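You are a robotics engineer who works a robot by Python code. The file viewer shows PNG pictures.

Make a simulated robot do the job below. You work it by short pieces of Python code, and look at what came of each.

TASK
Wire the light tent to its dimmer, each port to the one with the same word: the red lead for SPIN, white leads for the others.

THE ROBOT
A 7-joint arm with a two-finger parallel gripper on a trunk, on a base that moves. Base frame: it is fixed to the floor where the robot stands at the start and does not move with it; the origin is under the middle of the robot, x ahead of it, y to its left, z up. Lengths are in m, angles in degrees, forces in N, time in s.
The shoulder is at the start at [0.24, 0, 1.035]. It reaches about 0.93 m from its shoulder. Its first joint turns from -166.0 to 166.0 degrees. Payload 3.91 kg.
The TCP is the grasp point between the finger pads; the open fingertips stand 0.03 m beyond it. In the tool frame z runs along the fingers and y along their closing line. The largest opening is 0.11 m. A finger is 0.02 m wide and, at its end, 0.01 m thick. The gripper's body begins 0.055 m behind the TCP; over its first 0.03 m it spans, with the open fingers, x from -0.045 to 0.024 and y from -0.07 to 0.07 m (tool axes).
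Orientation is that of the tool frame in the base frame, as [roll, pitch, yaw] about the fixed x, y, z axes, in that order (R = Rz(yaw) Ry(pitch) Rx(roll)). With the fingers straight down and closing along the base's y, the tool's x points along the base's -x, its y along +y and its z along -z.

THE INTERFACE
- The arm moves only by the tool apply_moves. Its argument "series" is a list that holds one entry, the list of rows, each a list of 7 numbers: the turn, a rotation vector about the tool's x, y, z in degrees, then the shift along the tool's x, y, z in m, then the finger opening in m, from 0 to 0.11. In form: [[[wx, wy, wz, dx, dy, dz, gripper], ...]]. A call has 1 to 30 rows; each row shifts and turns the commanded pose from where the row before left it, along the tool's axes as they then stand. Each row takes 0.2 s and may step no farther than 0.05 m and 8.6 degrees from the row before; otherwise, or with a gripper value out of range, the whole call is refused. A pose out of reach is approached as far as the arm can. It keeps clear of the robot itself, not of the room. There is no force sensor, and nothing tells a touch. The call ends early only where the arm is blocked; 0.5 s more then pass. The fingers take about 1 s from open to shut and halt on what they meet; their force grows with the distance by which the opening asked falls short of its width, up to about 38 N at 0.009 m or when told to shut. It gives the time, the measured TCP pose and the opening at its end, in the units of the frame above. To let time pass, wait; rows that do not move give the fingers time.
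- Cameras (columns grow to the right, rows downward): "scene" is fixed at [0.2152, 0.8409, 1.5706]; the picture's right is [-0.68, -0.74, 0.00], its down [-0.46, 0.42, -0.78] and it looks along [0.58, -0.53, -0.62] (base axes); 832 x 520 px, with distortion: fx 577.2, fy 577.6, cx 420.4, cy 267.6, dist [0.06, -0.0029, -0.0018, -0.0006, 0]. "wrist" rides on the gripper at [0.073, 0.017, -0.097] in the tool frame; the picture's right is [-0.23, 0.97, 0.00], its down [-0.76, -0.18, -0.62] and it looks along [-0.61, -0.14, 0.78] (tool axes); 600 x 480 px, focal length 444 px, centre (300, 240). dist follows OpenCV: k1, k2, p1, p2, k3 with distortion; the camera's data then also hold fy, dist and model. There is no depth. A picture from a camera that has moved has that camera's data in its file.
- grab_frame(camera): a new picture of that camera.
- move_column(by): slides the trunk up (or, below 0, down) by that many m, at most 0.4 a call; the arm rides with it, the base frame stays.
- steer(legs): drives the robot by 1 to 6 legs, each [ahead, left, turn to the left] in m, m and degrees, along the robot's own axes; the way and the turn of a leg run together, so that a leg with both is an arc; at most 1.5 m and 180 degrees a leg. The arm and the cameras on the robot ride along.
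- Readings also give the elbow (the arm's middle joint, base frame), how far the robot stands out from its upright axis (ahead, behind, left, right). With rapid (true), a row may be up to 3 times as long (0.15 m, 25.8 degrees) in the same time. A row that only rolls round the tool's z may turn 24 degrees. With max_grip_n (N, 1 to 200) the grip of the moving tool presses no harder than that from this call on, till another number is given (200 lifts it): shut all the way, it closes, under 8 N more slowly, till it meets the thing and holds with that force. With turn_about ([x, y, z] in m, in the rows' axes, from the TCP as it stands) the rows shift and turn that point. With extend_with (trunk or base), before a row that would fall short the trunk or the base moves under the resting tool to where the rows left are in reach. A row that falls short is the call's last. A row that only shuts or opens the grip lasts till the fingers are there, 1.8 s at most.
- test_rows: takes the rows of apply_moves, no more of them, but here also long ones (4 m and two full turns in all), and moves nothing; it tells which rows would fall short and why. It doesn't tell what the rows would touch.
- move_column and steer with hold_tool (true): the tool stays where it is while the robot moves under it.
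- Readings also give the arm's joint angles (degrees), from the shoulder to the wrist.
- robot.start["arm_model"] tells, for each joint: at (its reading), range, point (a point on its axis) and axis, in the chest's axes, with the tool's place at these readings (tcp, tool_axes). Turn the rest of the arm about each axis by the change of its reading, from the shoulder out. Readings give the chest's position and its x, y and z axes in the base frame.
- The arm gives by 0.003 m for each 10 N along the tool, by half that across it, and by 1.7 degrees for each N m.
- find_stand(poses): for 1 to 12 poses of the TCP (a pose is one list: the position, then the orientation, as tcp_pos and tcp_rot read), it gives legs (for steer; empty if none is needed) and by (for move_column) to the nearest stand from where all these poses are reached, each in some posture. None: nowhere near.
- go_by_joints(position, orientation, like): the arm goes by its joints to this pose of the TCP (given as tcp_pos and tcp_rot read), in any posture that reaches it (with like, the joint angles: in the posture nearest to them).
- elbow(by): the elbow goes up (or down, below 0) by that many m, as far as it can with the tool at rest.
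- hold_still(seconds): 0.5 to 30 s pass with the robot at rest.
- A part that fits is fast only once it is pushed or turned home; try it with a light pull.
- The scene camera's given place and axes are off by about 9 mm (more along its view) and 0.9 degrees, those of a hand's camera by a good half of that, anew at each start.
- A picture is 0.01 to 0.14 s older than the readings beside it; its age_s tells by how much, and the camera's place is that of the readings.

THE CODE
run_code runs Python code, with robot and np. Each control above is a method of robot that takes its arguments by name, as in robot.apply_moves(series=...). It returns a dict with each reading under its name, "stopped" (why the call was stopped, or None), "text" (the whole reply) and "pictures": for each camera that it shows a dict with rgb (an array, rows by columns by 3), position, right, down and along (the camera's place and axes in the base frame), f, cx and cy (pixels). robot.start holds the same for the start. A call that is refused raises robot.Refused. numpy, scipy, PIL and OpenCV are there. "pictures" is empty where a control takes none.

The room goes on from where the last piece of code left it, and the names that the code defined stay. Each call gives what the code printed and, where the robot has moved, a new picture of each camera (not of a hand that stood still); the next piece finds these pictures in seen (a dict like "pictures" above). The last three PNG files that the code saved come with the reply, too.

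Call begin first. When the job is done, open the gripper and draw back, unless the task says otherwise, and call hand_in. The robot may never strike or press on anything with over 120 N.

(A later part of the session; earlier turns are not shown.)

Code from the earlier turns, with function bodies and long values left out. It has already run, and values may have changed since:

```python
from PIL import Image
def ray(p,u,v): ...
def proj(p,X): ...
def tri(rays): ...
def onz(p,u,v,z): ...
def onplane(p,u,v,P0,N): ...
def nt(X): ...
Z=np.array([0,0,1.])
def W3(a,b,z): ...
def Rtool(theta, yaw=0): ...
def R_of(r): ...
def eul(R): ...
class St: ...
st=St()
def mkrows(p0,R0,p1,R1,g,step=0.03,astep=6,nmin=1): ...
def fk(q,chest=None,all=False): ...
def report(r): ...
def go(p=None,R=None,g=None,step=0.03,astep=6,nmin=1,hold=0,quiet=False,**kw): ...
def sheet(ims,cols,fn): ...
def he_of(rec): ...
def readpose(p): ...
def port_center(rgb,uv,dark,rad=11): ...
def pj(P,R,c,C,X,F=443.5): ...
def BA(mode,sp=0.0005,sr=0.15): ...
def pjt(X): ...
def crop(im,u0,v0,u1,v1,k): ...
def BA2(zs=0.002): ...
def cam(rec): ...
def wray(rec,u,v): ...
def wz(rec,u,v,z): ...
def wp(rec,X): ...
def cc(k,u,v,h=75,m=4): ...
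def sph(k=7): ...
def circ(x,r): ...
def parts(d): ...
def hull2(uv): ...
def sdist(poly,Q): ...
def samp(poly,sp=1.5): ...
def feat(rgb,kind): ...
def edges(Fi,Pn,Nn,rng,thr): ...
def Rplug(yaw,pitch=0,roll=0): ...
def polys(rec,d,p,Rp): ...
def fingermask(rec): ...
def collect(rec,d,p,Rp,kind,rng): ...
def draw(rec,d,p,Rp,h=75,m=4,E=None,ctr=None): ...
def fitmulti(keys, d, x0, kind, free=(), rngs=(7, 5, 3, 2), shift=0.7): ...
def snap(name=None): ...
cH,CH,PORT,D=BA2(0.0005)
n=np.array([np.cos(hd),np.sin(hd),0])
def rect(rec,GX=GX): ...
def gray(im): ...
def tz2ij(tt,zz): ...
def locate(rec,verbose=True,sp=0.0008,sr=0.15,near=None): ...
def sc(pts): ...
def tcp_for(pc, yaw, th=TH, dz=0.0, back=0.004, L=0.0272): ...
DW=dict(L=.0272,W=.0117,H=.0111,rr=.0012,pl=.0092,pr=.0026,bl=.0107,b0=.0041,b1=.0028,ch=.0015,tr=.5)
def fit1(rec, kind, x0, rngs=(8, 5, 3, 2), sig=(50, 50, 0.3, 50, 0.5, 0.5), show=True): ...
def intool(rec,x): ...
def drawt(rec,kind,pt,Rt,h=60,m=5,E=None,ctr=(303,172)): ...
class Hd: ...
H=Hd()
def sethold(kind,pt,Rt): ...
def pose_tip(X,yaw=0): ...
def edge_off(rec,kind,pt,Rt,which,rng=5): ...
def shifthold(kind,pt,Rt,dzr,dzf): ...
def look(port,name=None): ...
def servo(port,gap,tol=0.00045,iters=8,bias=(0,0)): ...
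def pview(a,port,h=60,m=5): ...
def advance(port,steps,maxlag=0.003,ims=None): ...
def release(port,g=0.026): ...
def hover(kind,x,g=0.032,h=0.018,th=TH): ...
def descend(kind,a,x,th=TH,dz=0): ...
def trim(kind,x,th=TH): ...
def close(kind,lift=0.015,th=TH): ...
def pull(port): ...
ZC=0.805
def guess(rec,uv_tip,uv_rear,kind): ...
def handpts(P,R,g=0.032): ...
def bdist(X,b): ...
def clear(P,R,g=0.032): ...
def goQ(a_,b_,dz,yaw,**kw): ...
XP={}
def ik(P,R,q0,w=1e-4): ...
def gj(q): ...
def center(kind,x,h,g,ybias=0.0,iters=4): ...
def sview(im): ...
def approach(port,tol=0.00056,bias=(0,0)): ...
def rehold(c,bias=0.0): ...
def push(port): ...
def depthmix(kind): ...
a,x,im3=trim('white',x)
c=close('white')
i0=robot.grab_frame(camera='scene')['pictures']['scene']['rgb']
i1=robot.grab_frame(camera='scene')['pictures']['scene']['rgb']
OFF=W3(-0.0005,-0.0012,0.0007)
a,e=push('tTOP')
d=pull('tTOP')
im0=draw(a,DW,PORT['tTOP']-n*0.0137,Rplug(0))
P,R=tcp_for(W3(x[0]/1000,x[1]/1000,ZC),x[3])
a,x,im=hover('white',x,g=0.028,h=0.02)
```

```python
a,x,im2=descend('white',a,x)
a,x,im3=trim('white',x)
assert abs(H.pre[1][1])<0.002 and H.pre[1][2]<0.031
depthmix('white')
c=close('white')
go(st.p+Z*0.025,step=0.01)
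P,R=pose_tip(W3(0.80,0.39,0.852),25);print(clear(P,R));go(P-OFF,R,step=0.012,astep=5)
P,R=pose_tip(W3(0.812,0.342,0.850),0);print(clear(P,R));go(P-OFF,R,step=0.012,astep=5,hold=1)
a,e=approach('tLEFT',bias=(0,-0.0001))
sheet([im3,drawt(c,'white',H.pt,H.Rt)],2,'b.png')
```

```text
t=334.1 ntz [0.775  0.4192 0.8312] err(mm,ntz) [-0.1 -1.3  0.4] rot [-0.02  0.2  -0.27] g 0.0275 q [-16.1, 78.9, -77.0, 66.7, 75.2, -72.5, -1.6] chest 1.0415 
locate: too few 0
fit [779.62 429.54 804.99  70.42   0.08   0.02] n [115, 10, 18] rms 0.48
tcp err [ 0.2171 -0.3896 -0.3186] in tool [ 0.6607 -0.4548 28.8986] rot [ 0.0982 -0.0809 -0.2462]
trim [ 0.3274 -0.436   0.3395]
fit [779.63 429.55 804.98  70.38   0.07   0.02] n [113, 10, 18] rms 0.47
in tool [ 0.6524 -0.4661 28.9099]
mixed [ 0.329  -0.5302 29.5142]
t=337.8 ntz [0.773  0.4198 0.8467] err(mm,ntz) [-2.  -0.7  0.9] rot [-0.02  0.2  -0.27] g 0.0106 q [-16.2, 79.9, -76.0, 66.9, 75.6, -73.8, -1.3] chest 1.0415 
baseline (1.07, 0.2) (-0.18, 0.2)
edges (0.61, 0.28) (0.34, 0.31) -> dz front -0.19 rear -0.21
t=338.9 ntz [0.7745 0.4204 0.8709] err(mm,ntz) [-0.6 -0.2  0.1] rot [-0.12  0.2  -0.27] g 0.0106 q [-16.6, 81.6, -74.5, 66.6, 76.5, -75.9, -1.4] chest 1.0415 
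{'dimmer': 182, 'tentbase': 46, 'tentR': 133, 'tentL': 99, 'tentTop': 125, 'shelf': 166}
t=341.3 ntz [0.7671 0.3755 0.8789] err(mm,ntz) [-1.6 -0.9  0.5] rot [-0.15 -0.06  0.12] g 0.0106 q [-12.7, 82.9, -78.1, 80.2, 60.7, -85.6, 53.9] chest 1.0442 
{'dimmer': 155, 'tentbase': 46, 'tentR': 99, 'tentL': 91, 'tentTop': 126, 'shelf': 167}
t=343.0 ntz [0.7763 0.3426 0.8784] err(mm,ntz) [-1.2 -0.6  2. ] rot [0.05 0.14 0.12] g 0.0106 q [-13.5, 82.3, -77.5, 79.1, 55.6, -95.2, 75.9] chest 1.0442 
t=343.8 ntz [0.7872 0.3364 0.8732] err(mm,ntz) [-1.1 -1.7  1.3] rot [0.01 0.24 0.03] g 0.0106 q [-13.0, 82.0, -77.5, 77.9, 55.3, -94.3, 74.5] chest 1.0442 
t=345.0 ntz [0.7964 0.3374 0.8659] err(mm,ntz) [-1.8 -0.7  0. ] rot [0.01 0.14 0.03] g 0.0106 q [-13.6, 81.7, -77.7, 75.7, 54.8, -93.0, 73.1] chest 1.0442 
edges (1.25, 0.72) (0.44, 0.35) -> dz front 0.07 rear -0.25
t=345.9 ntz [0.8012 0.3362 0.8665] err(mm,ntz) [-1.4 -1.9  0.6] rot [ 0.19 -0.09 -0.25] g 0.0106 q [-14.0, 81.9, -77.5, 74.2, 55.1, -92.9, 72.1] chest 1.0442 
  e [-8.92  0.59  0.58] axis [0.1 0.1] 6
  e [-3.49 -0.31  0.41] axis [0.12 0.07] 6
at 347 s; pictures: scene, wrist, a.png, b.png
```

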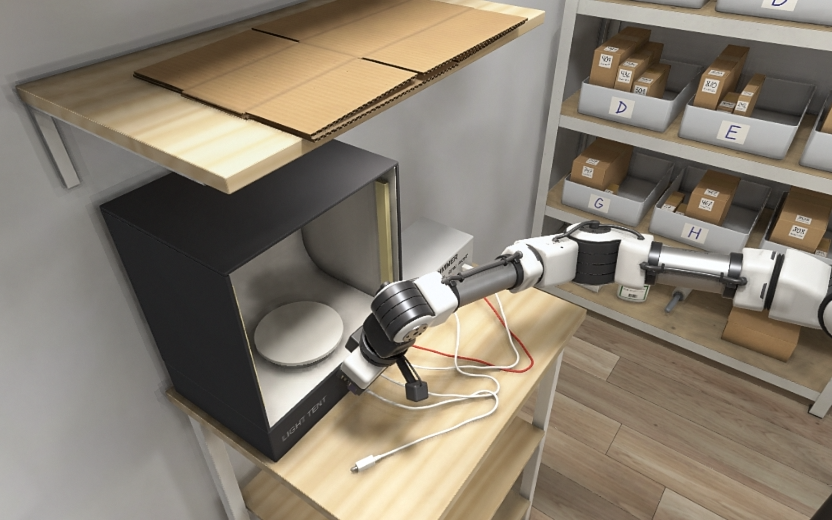

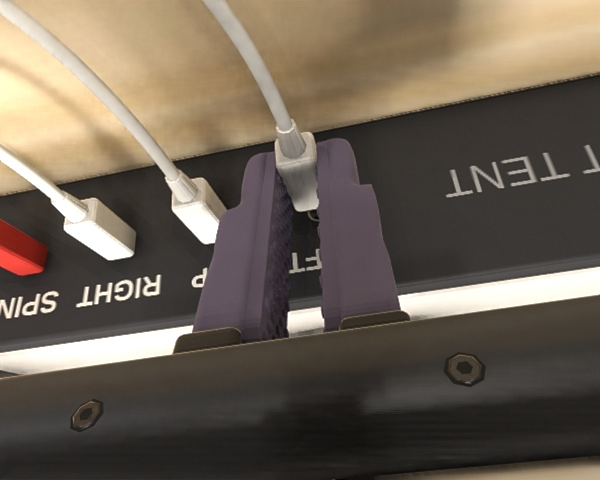

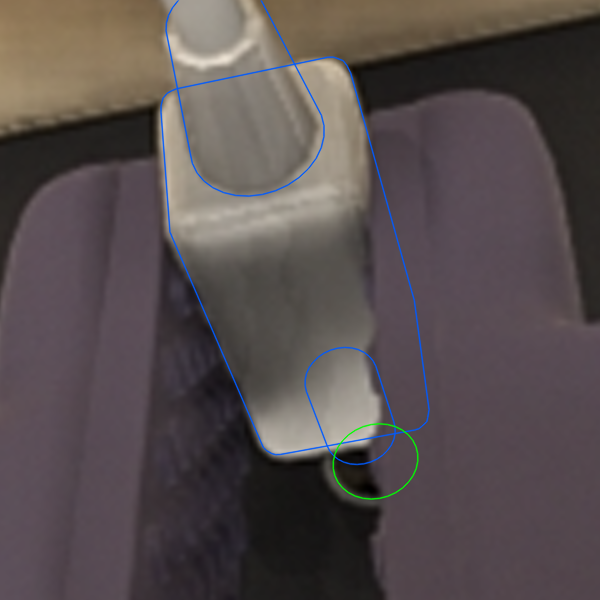

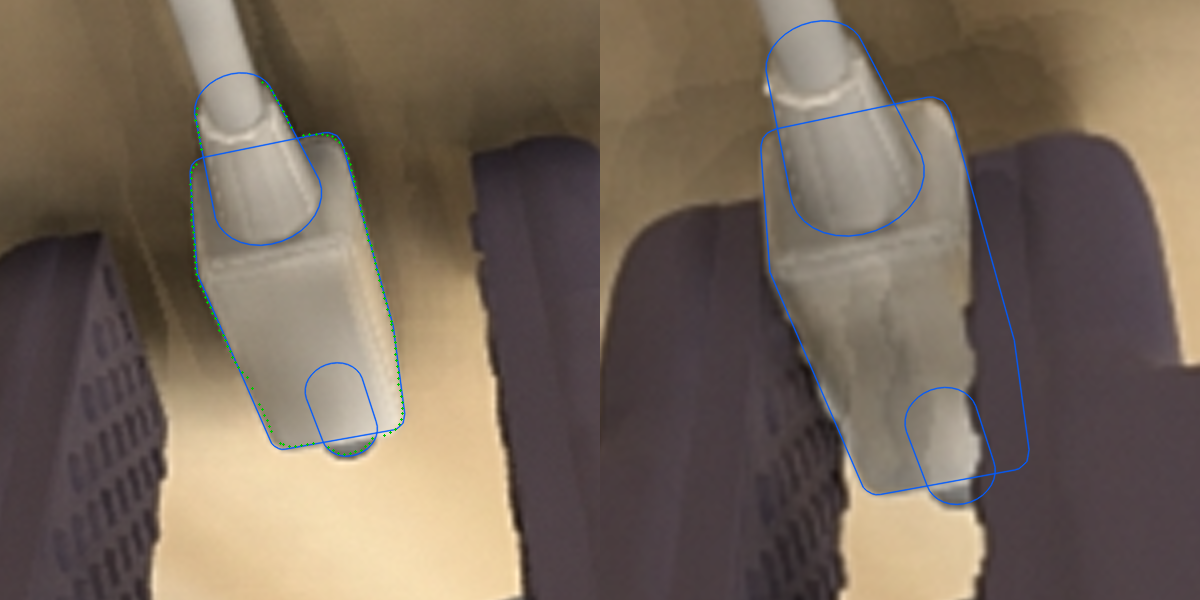

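```python
a,e=push('tLEFT')
```

```text
e [-1.29  0.06  0.21] lag -0.20 axis [0.1  0.09] 6 front/rear 1.16 -0.1 g 0.0106
  e [ 0.56  0.18 -0.21] lag -0.05 axis [ 0.14 -0.3 ] 6 front/rear 1.17 0.2 g 0.0106
  e [ 2.12  0.11 -0.35] lag 0.38 axis [ 0.04 -0.25] 5 front/rear 1.18 0.14 g 0.0106
  e [ 3.13  0.16 -0.36] lag 1.38 axis [ 0.01 -0.47] 5 front/rear 1.15 0.14 g 0.0106
  e [ 4.31  0.09 -0.44] lag 2.19 axis [-0.01 -0.61] 5 front/rear 1.13 0.13 g 0.0106
  e [ 5.56 -0.04 -0.51] lag 2.95 axis [ 0.01 -0.84] 6 front/rear 1.17 0.12 g 0.0106
  e [ 8.05 -0.07 -0.56] lag 2.45 axis [-0.   -0.67] 6 front/rear 1.17 0.12 g 0.0106
  e [ 9.85 -0.18 -0.71] lag 2.15 axis [-0.14 -0.65] 6 front/rear 1.16 0.13 g 0.0106
  e [ 9.88 -0.19 -0.7 ] lag 3.62 axis [-0.15 -0.68] 6 front/rear 1.15 0.13 g 0.0106
  e [ 9.83 -0.14 -0.73] lag 5.18 axis [-0.1  -0.99] 6 front/rear 1.15 0.13 g 0.0106
  e [ 9.92 -0.19 -0.8 ] lag 6.59 axis [-0.17 -1.21] 6 front/rear 1.14 0.14 g 0.0106
  resisting
at 355 s; pictures: scene, wrist, a.png
```

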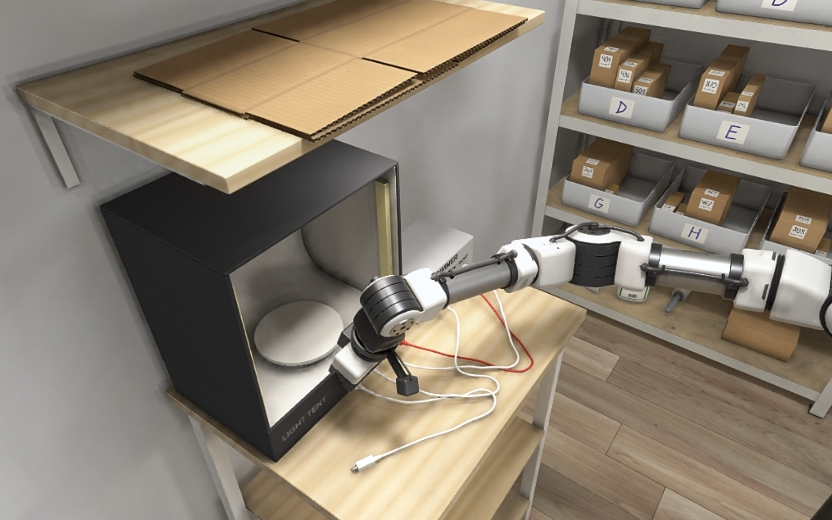

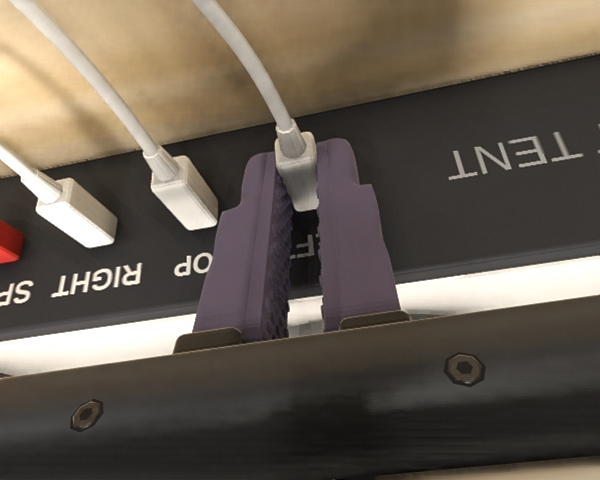

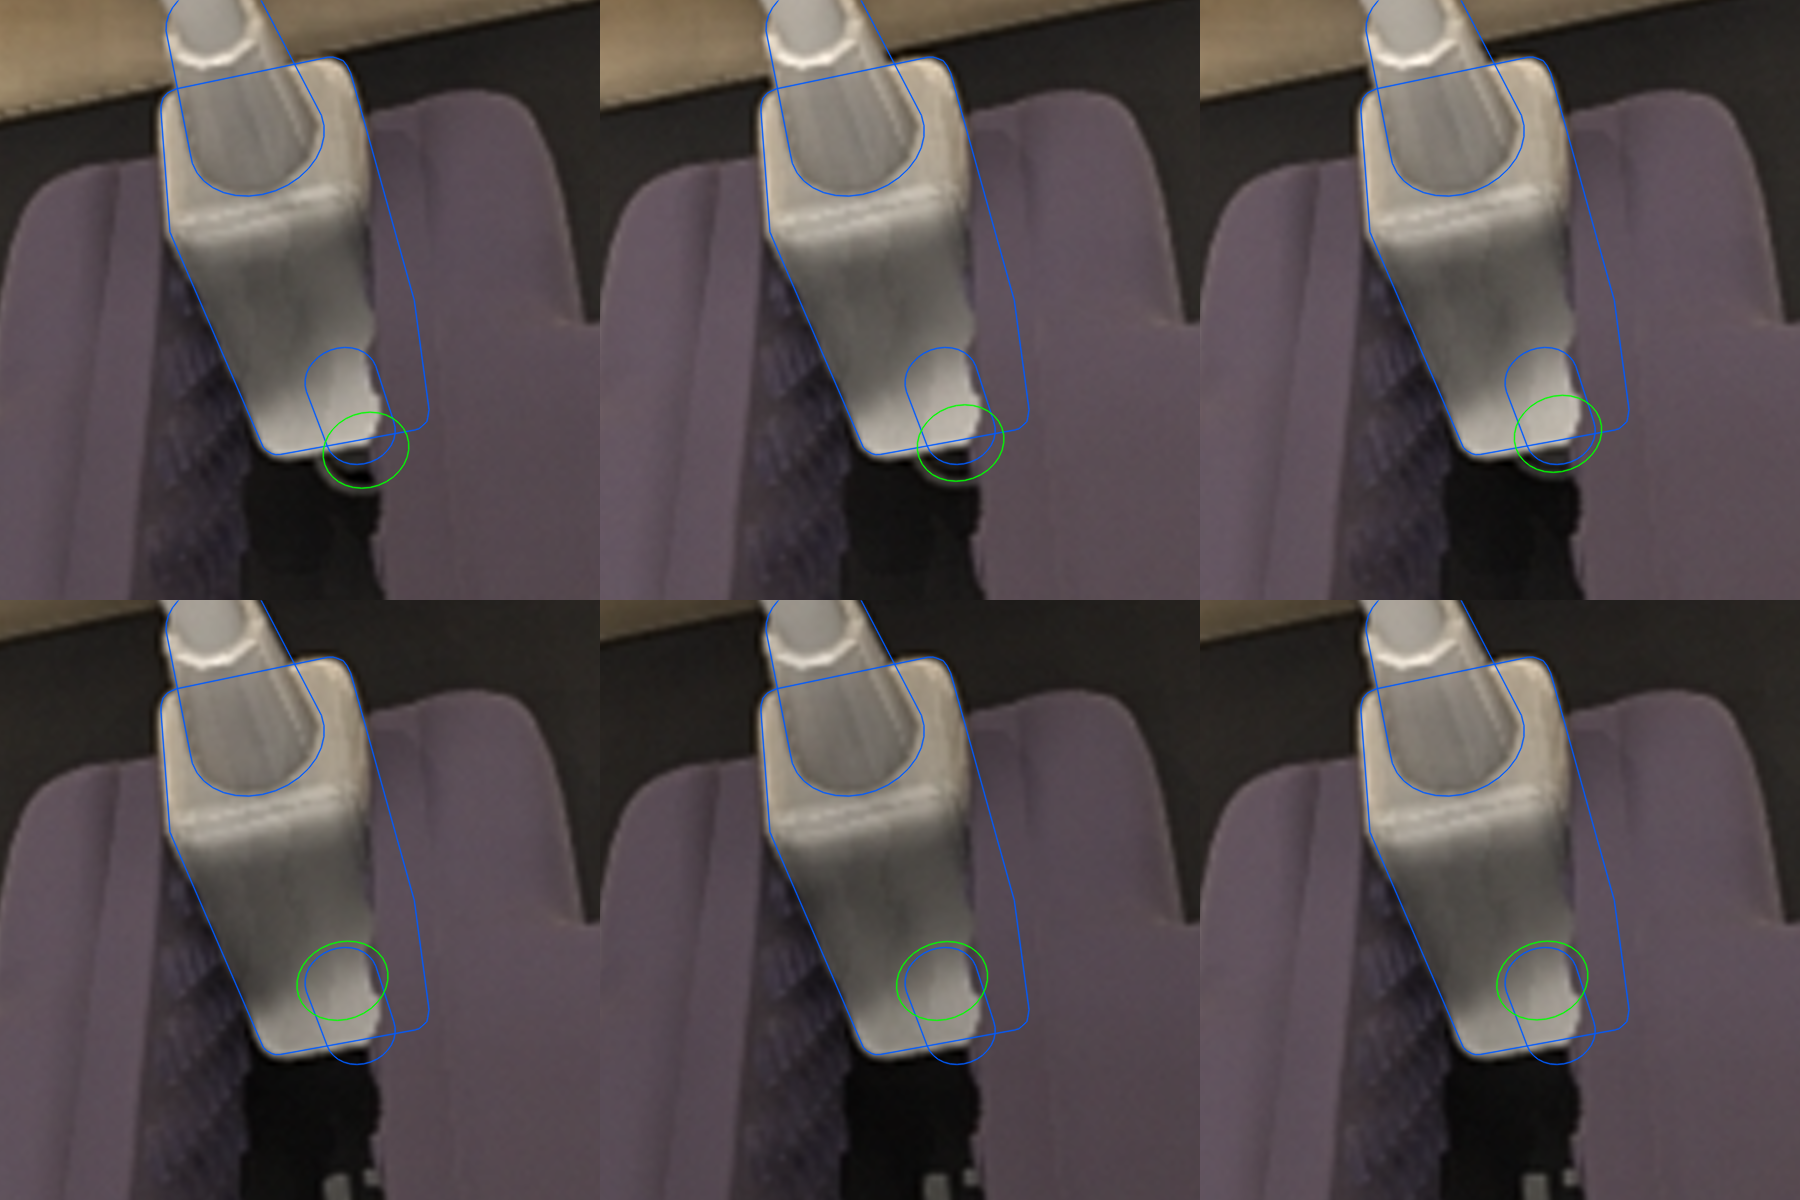

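```python
d=pull('tLEFT')
assert d<0.0006
release('tLEFT',g=0.024)
a=snap('r8');locate(a)
im0=draw(a,DW,PORT['tLEFT']-n*0.0137,Rplug(0))
go(W3(0.75,0.33,0.94),Rtool(15,0),g=0.11)
go(W3(0.68,0.22,0.95),Rtool(-10,0),hold=2);b=snap('q5');locate(b)
go(W3(0.70,0.39,0.93),Rtool(0,50),hold=2);c=snap('q6')
Image.fromarray(im0).save('a.png')
Image.fromarray(b['pic']['rgb']).resize((1500,1200),Image.LANCZOS).save('b.png')
```

```text
ease and pull
  e [ 9.57 -0.01 -0.55] lag 1.34 axis [-0.05 -0.62] 6 front/rear 1.15 0.14 g 0.0106
  e [ 9.56 -0.   -0.53] lag -0.14 axis [-0.01 -0.26] 6 front/rear 1.16 0.13 g 0.0106
  e [ 9.65 -0.04 -0.49] lag -1.73 axis [-0.02  0.1 ] 6 front/rear 1.17 0.13 g 0.0106
moved out by 0.27 mm
locate n=9 rms=0.06px dP [ 0.07 -0.11  0.02] dR [ 0.12 -0.    0.14]
t=362.0 ntz [0.7492 0.3283 0.9413] err(mm,ntz) [-0.8 -1.7  1.3] rot [-0.17  0.1  -0.26] g 0.1096 q [-13.9, 86.7, -69.8, 77.9, 67.0, -105.4, 73.8] chest 1.0364 
t=363.5 ntz [0.6808 0.2178 0.9527] err(mm,ntz) [ 0.8 -2.2  2.7] rot [ 0.13 -0.1  -0.17] g 0.1096 q [1.0, 81.1, -66.6, 90.4, 91.1, -115.7, 78.3] chest 1.0588 
locate: too few 0
t=365.8 ntz [0.6999 0.3891 0.934 ] err(mm,ntz) [-0.1 -0.9  4. ] rot [-0.4   0.2  -0.07] g 0.1096 q [-22.7, 88.5, -74.8, 65.8, 82.6, -103.2, 26.1] chest 1.0612
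at 366 s; pictures: scene, wrist, a.png, b.png
```

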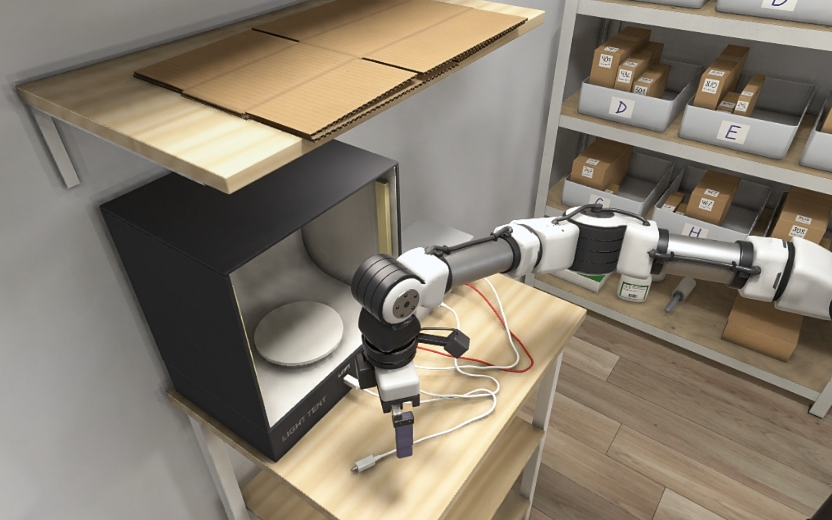

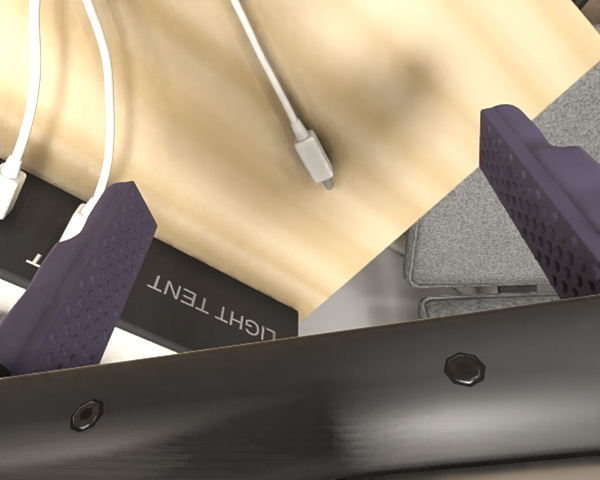

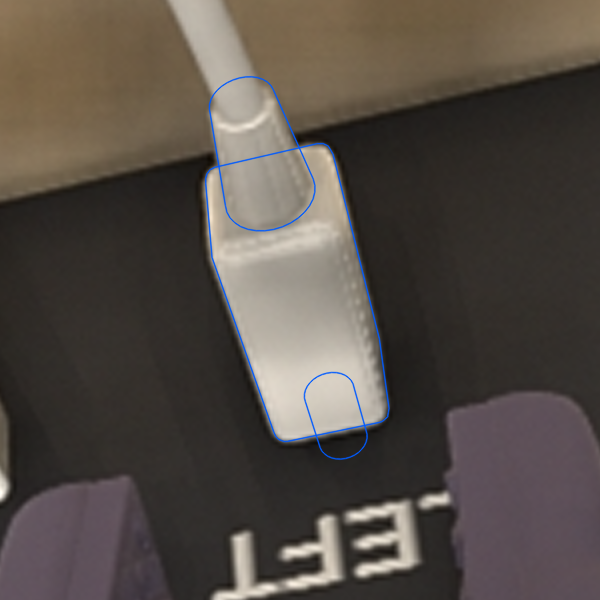

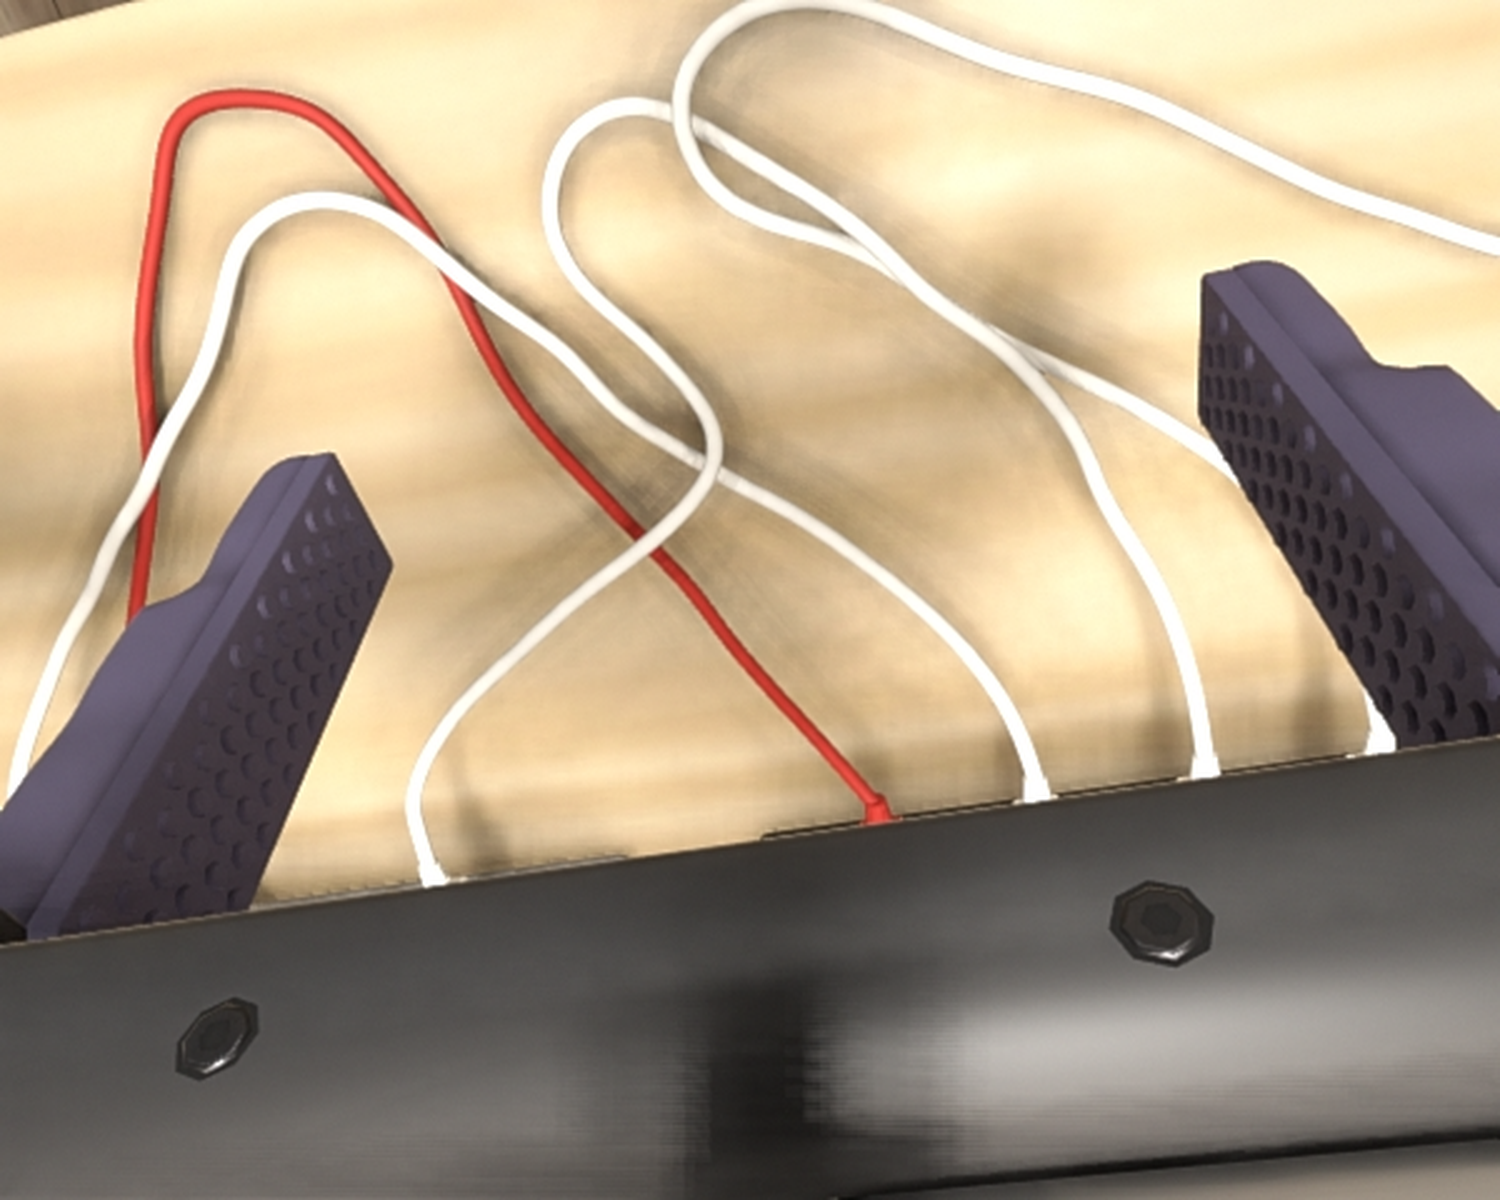

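```python
x,im=fit1(c,'white',guess(c,(330,189),(296,120),'white'),sig=(50,50,0.3,50,1,1))
OFF=W3(-0.0003,-0.0012,0.003)
P,R=tcp_for(W3(x[0]/1000,x[1]/1000,ZC),x[3]);print(clear(P,R))
go(P-OFF+Z*0.06,R,g=0.03)
a,x,im1=hover('white',x,g=0.03,h=0.02)
print(st.last['elbow'],nt(a['pose'][0]-st.p)*1000)
sheet([im,im1],2,'a.png')
```

```text
fit [733.76 421.93 805.    64.01   0.06   0.21] n [75, 16, 19] rms 0.37
{'dimmer': 203, 'tentbase': 52, 'tentR': 154, 'tentL': 103, 'tentTop': 141, 'shelf': 214}
t=367.4 ntz [0.7277 0.412  0.8924] err(mm,ntz) [-1.2 -0.5  3.6] rot [0.02 0.1  0.03] g 0.0303 q [-12.8, 79.0, -74.3, 80.8, 70.0, -79.3, 14.9] chest 1.0612 
t=368.5 ntz [0.7267 0.4126 0.8488] err(mm,ntz) [-2.2  0.2 -0. ] rot [0.02 0.1  0.03] g 0.0303 q [-12.5, 75.4, -76.2, 80.7, 67.0, -76.7, 14.5] chest 1.0612 
locate: too few 0
fit [733.37 421.75 804.99  63.93   0.41   0.09] n [117, 12, 21] rms 0.36
[0.5737, 0.1098, 0.9798] [-1.1941 -0.2044  0.3621]
at 369 s; pictures: scene, wrist, a.png
```

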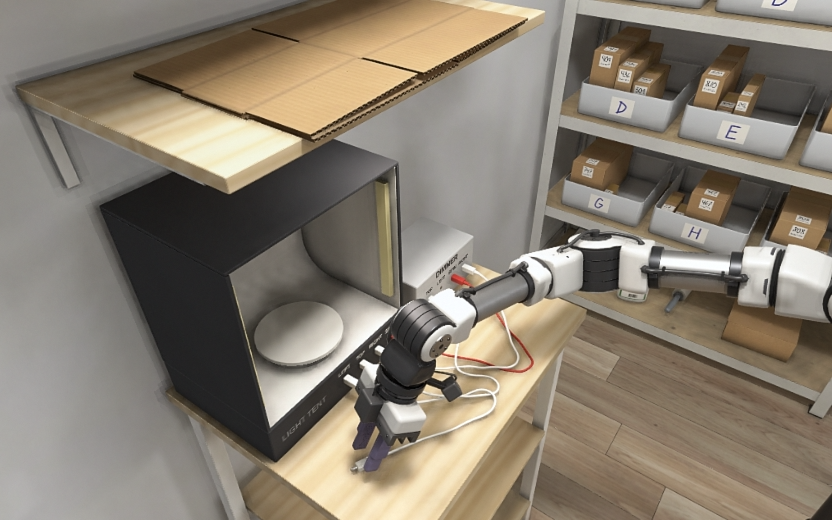

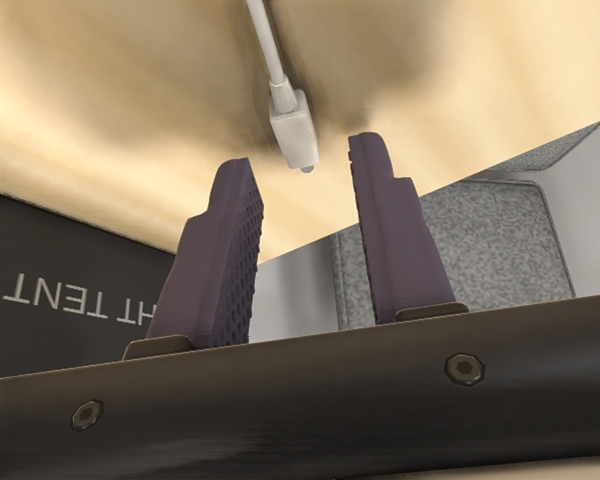

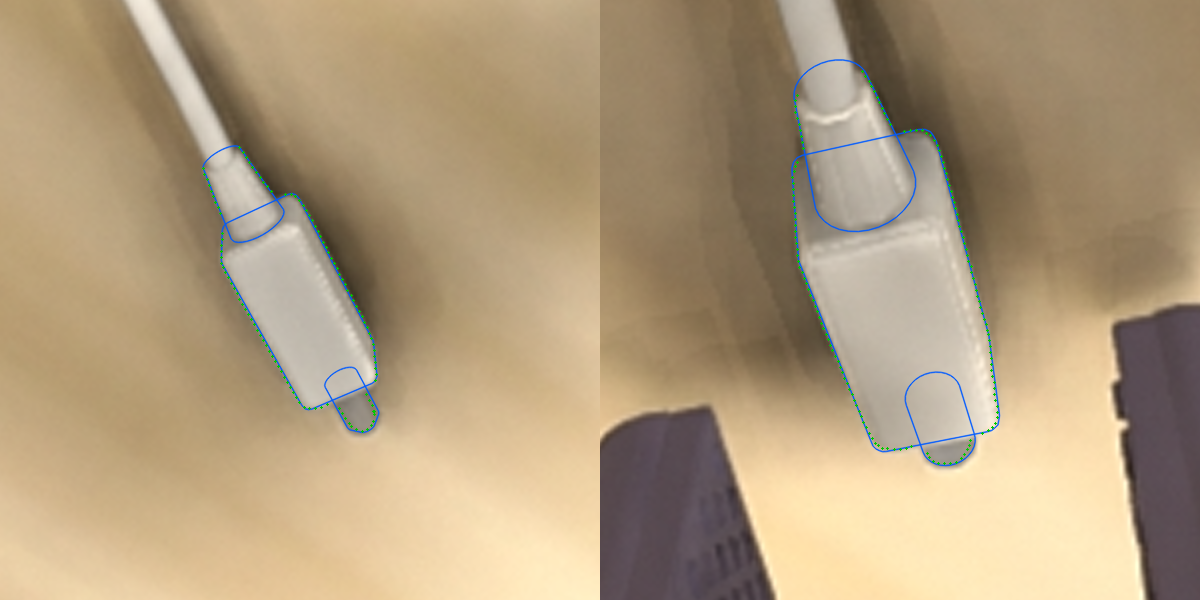

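```python
OFF=W3(-0.001,-0.0006,0.0007)
a,x,im2=descend('white',a,x)
a,x,im3=trim('white',x)
assert abs(H.pre[1][1])<0.002 and H.pre[1][2]<0.031
depthmix('white')
c=close('white')
go(st.p+Z*0.04,step=0.01)
sv=[]
for (a_,b_,z_,yw) in [(0.76,0.36,0.92,30),(0.78,0.24,0.945,0),(0.79,0.14,0.94,0)]:
    P,R=pose_tip(W3(a_,b_,z_),yw);print(min(clear(P,R).values()));go(P-OFF,R,step=0.012,astep=5)
    sv.append(sview(robot.grab_frame(camera='scene')['pictures']['scene']['rgb']))
sheet(sv,2,'a.png');sheet([im3,drawt(c,'white',H.pt,H.Rt)],2,'b.png')
```

```text
t=369.6 ntz [0.7277 0.4096 0.8335] err(mm,ntz) [-1.5 -1.8  2.2] rot [-0.02  0.2  -0.04] g 0.0303 q [-12.1, 73.9, -76.9, 80.5, 65.9, -75.6, 14.0] chest 1.0612 
locate: too few 0
fit [734.34 422.41 805.01  64.06  -0.01   0.03] n [115, 9, 17] rms 0.46
tcp err [ 0.5103 -1.766   1.9105] in tool [-0.887   0.5709 32.0588] rot [-0.0488 -0.1269 -0.0374]
trim [ 0.5585  2.4404 -1.8705]
fit [734.48 421.66 804.99  63.96   0.05   0.03] n [120, 10, 18] rms 0.4
in tool [ 1.9345 -0.0856 28.7039]
mixed [ 1.8022 -0.1156 28.9381]
t=374.2 ntz [0.7297 0.413  0.8473] err(mm,ntz) [-0.  -0.7  2.4] rot [-0.02  0.2  -0.04] g 0.0109 q [-12.7, 74.8, -75.8, 80.2, 66.5, -76.7, 14.0] chest 1.0612 
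baseline (0.72, 0.22) (-0.09, 0.26)
edges (0.91, 0.3) (-0.59, 0.29) -> dz front 0.08 rear 0.20
t=375.6 ntz [0.7284 0.4127 0.8872] err(mm,ntz) [-1.3 -0.9  2.3] rot [-0.02  0.1  -0.04] g 0.0109 q [-13.3, 77.5, -73.0, 80.4, 68.4, -80.1, 14.2] chest 1.0612 
95
t=377.5 ntz [0.7314 0.3419 0.9493] err(mm,ntz) [-0.6 -1.9  3.2] rot [-0.13  0.08 -0.06] g 0.0109 q [-7.8, 80.7, -69.9, 92.3, 60.5, -94.9, 50.8] chest 1.0612 
81
t=379.8 ntz [0.7483 0.239  0.9738] err(mm,ntz) [ 0.8 -1.6  2.7] rot [-0.03  0.08 -0.06] g 0.0109 q [2.7, 88.4, -74.0, 98.7, 65.4, -102.2, 78.0] chest 1.0595 
68
t=381.9 ntz [0.7576 0.1402 0.9685] err(mm,ntz) [ 0.2 -0.4  2.4] rot [-0.07  0.08 -0.15] g 0.0109 q [16.6, 84.8, -71.8, 107.3, 65.3, -102.3, 71.5] chest 1.0594
at 382 s; pictures: scene, wrist, a.png, b.png
```

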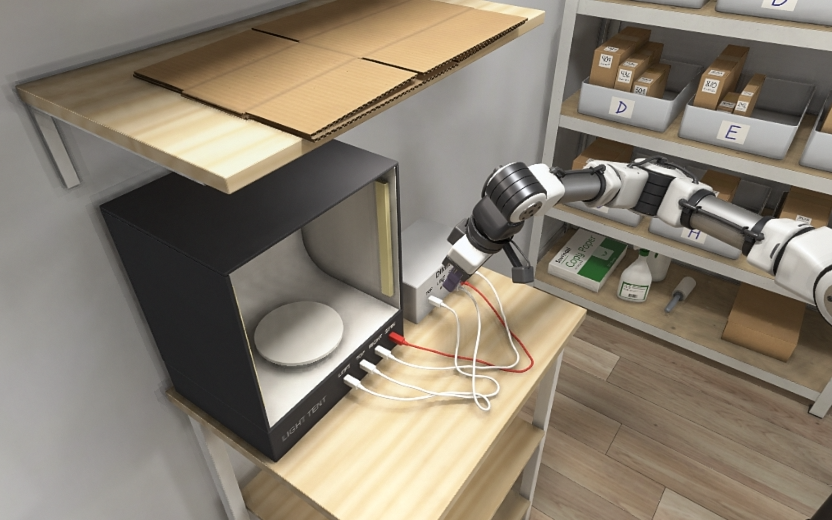

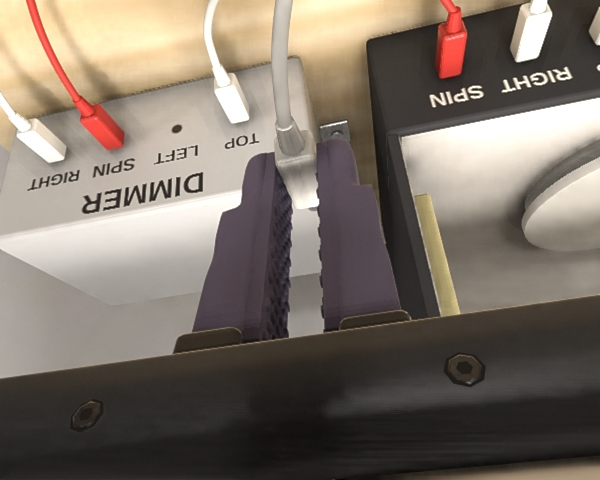

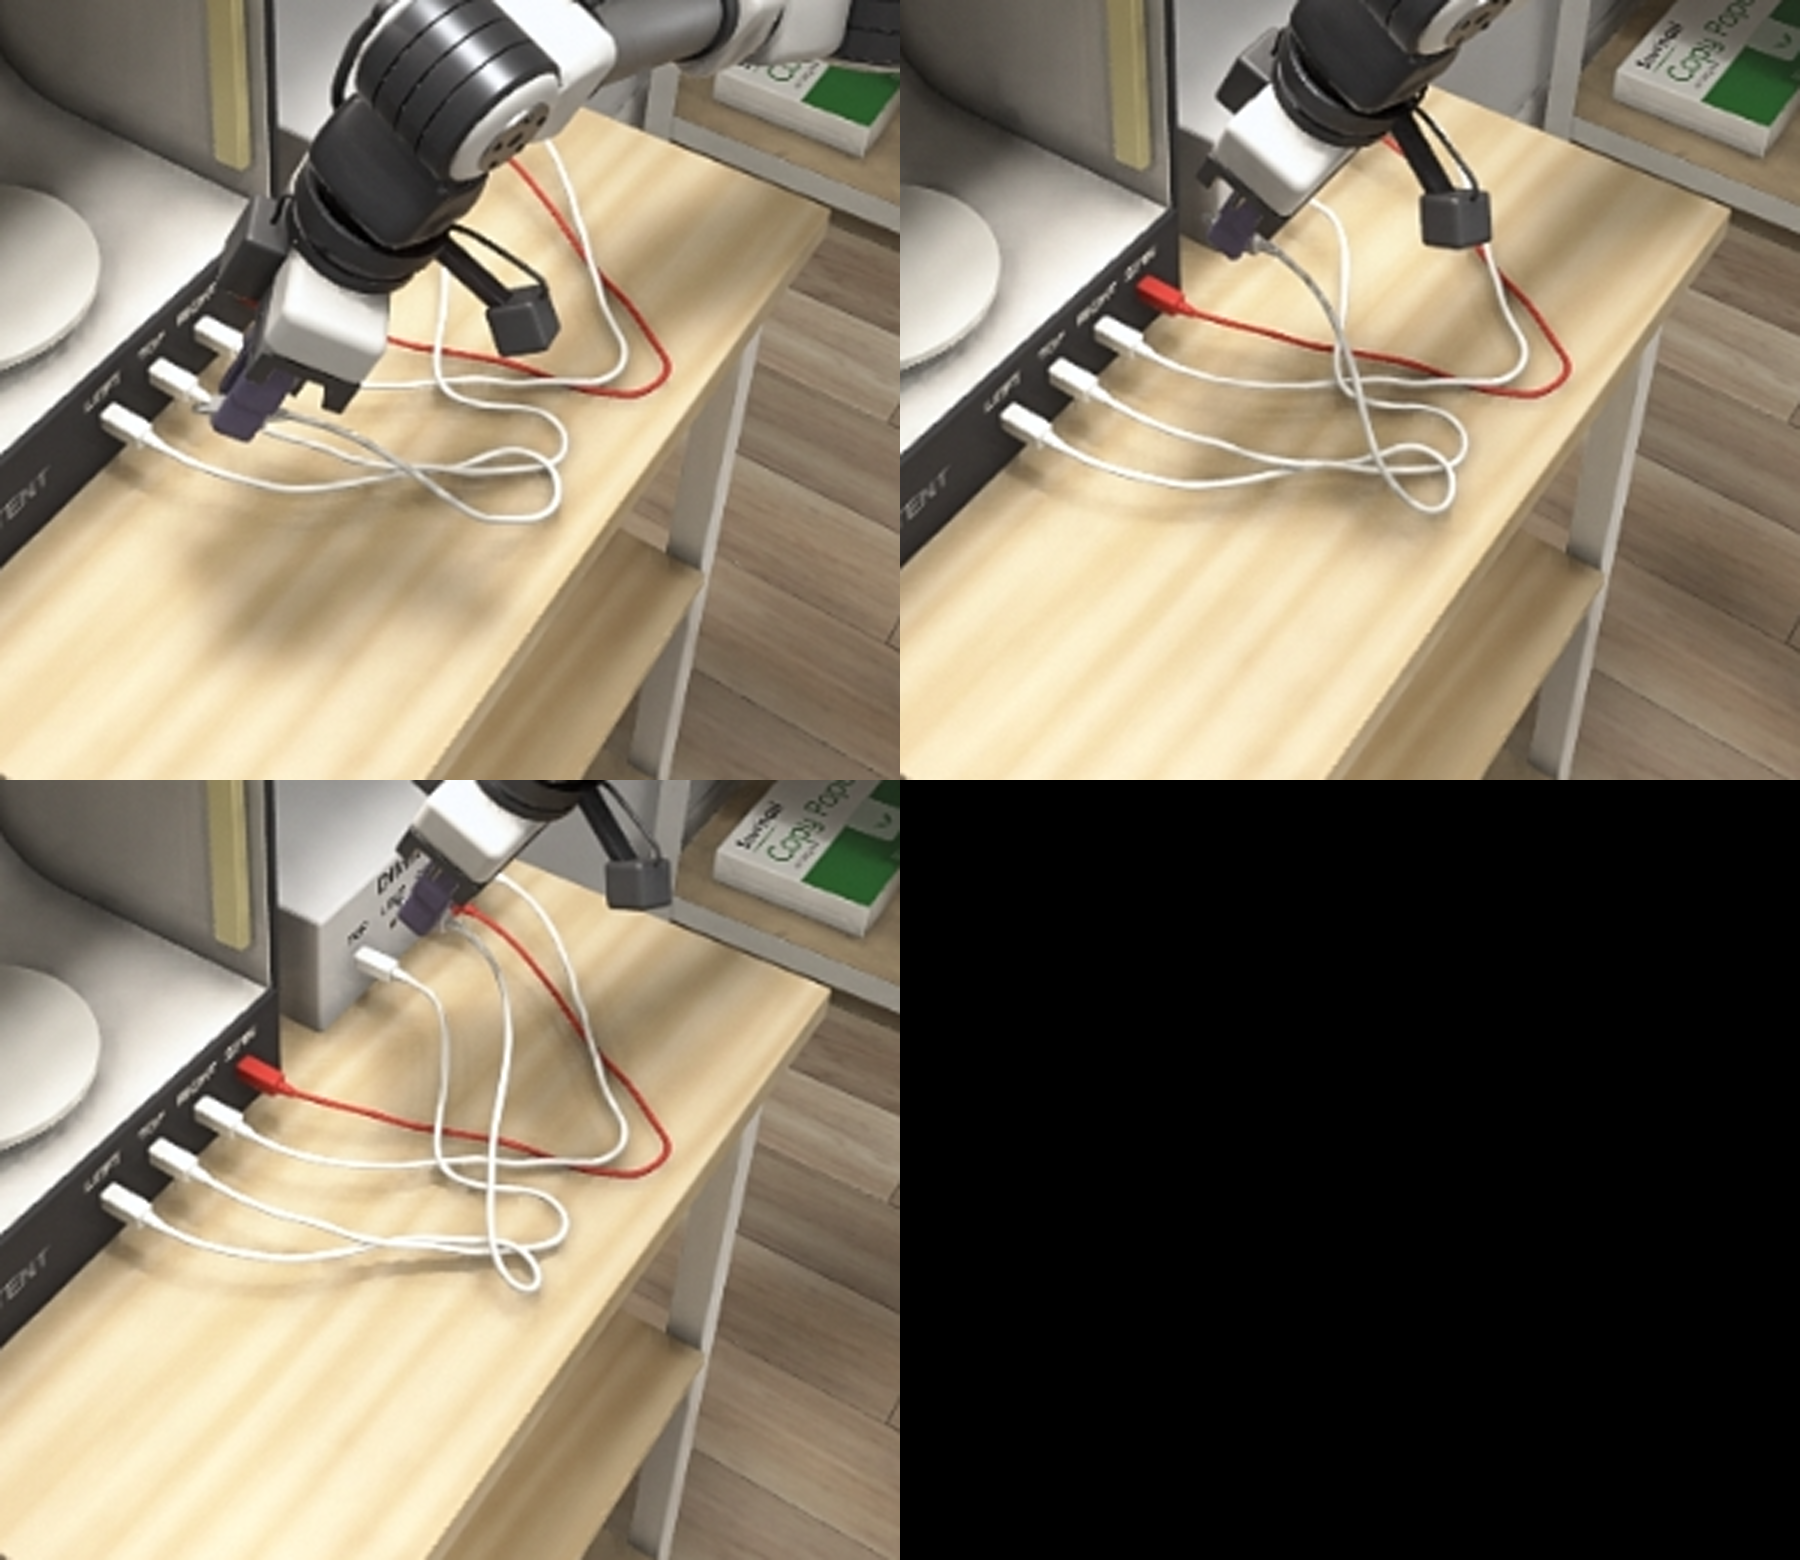

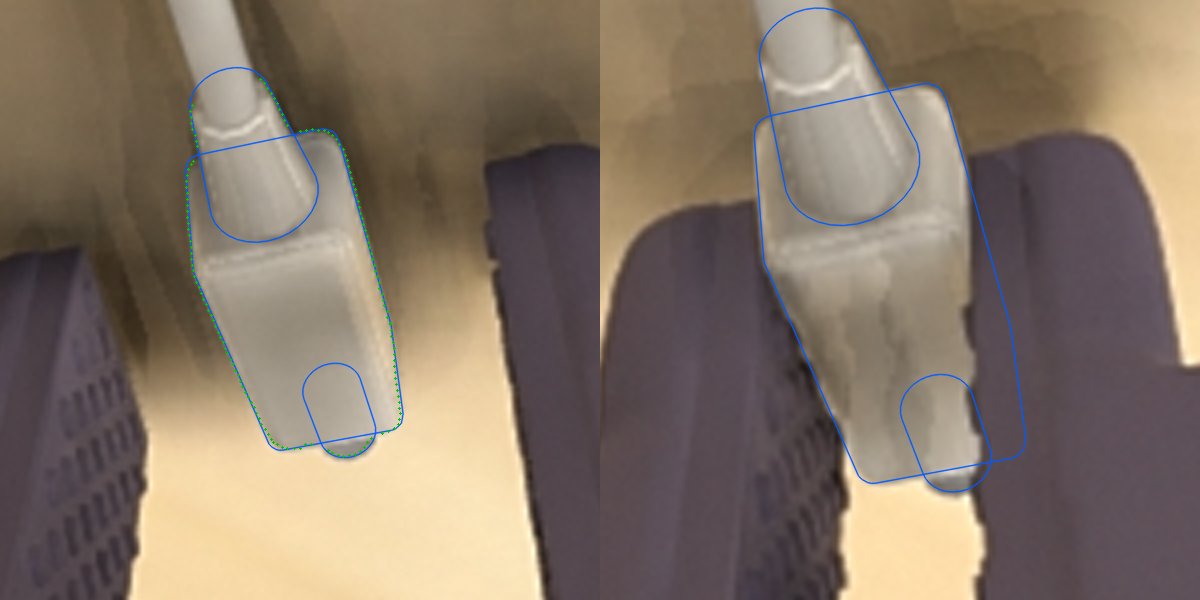

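```python
OFF=W3(-0.0003,-0.0008,0.002)
P,R=pose_tip(W3(0.805,0.075,0.895),0);go(P-OFF,R,step=0.01)
P,R=pose_tip(W3(0.815,0.0563,0.87),0);go(P-OFF,R,step=0.008,hold=1)
Image.fromarray(sview(robot.grab_frame(camera='scene')['pictures']['scene']['rgb'])).save('b.png')
a,e=approach('dLEFT',bias=(0,-0.0002))
```

```text
t=384.0 ntz [0.7725 0.0737 0.9224] err(mm,ntz) [ 0.8 -2.1  2.6] rot [-0.03  0.08 -0.06] g 0.0109 q [27.1, 84.6, -76.8, 110.0, 65.8, -95.0, 66.6] chest 1.0454 
t=385.4 ntz [0.7821 0.0562 0.8985] err(mm,ntz) [ 0.3 -0.9  3.7] rot [-0.03  0.08 -0.06] g 0.0109 q [29.2, 82.3, -78.8, 109.4, 63.4, -92.7, 64.2] chest 1.0453 
t=386.4 ntz [0.7895 0.0568 0.8733] err(mm,ntz) [-0.1 -0.4  3. ] rot [-0.11  0.18 -0.24] g 0.0109 q [29.1, 80.3, -80.9, 108.1, 60.8, -90.8, 63.4] chest 1.0453 
t=387.8 ntz [0.8005 0.0545 0.8661] err(mm,ntz) [ 0.9 -2.7  1.8] rot [-0.07  0.08 -0.15] g 0.0109 q [28.5, 79.9, -81.2, 106.0, 60.1, -89.8, 62.2] chest 1.0453 
edges (1.35, 0.45) (-1.55, 0.1) -> dz front 0.26 rear 0.10
t=388.7 ntz [0.8052 0.0555 0.8661] err(mm,ntz) [ 1.3 -1.6  1.7] rot [-0.09  0.2   0.03] g 0.0109 q [28.1, 79.9, -80.9, 104.8, 60.8, -89.9, 61.4] chest 1.0453 
  e [-7.33 -1.03  0.28] axis [ 0.19 -0.19] 7
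  e [-3.57  0.43  0.08] axis [ 0.24 -0.17] 8
at 390 s; pictures: scene, wrist, b.png, a.png
```

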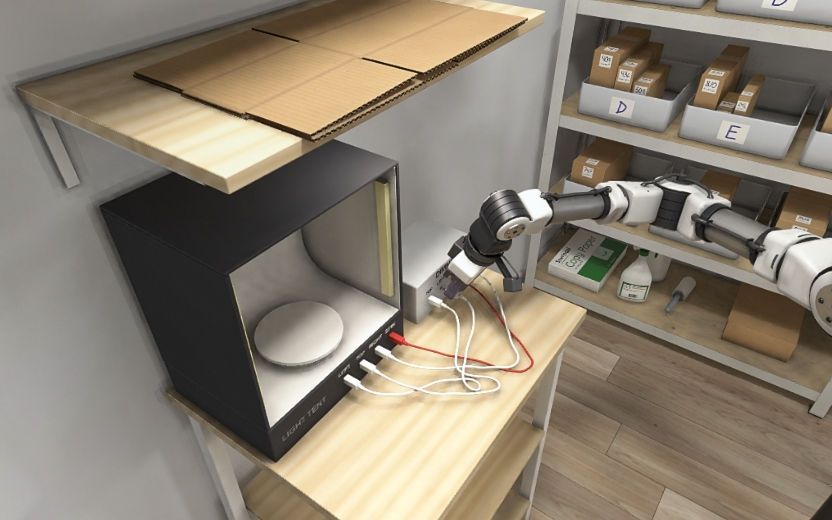

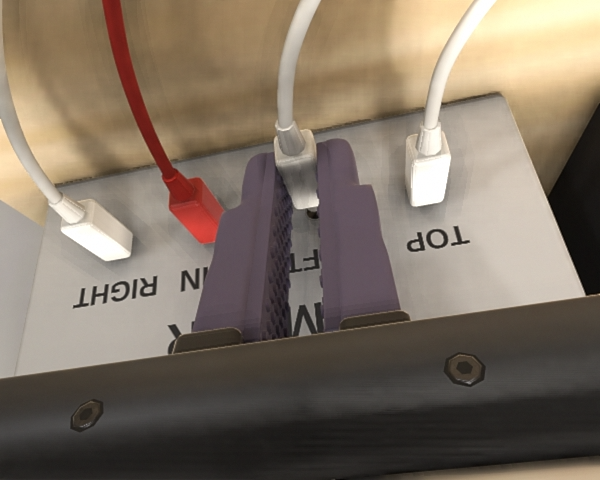

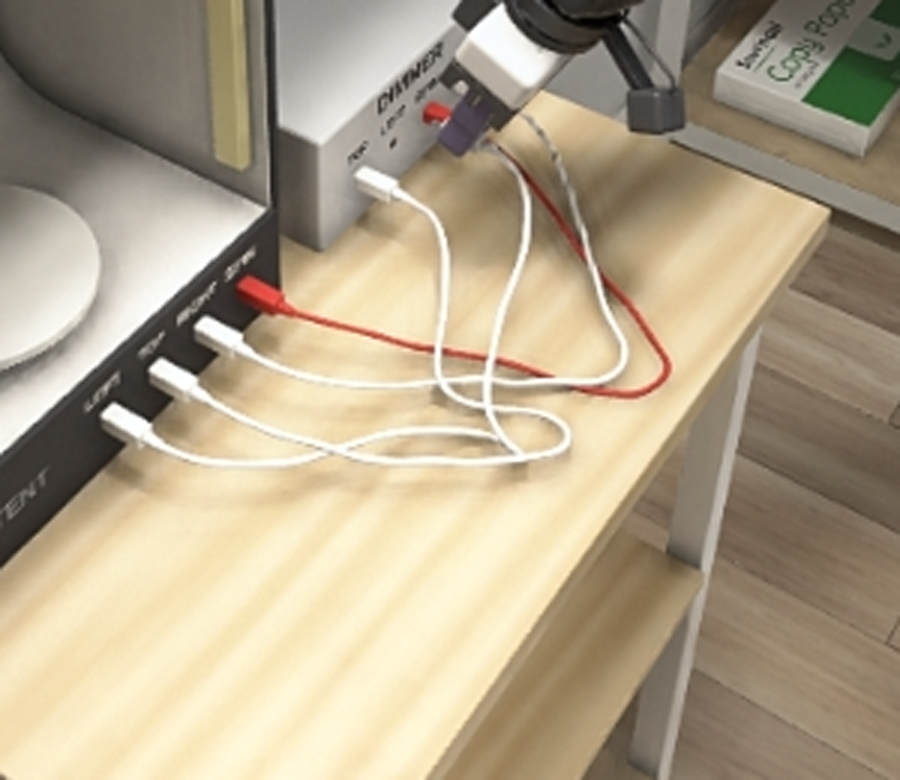

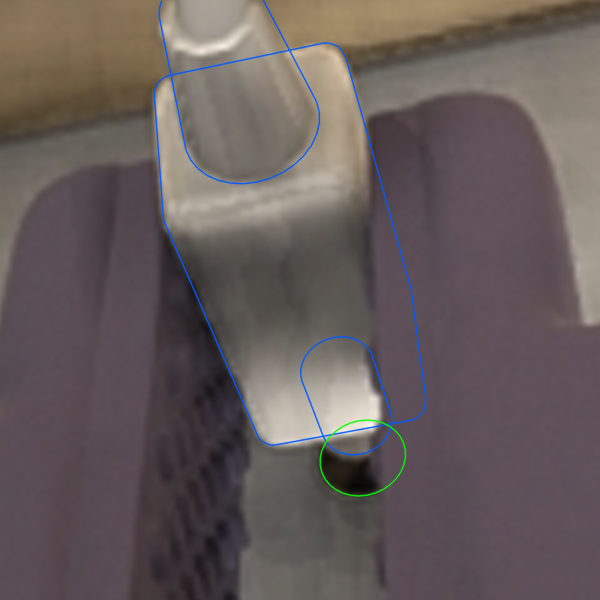

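```python
a,e=push('dLEFT')
```

```text
e [-1.59  0.08 -0.13] lag 0.01 axis [ 0.26 -0.19] 8 front/rear 0.85 -0.08 g 0.0109
  e [ 0.45 -0.02 -0.26] lag -0.02 axis [ 0.18 -0.35] 8 front/rear 0.87 -0.18 g 0.0109
  e [ 1.54 -0.01 -0.23] lag 0.89 axis [ 0.23 -0.46] 8 front/rear 0.86 0.02 g 0.0109
  e [ 3.12 -0.01 -0.26] lag 1.31 axis [ 0.13 -0.53] 8 front/rear 0.88 -0.07 g 0.0109
  e [ 4.37  0.01 -0.27] lag 2.06 axis [ 0.14 -0.73] 8 front/rear 0.83 -0.04 g 0.0109
  e [ 5.2   0.02 -0.27] lag 3.23 axis [ 0.15 -0.9 ] 8 front/rear 0.81 -0.05 g 0.0109
  e [ 8.36  0.02 -0.29] lag 2.07 axis [ 0.2  -0.65] 8 front/rear 0.82 -0.05 g 0.0109
  e [ 9.39  0.02 -0.3 ] lag 2.54 axis [ 0.11 -0.52] 8 front/rear 0.83 -0.08 g 0.0109
  e [ 9.42  0.02 -0.3 ] lag 4.00 axis [ 0.12 -0.57] 8 front/rear 0.82 -0.04 g 0.0109
  e [ 9.41  0.03 -0.35] lag 5.52 axis [ 0.14 -0.87] 8 front/rear 0.82 -0.02 g 0.0109
  e [ 9.43  0.04 -0.37] lag 7.00 axis [ 0.12 -1.12] 8 front/rear 0.82 0.0 g 0.0109
  resisting
at 398 s; pictures: scene, wrist, a.png
```

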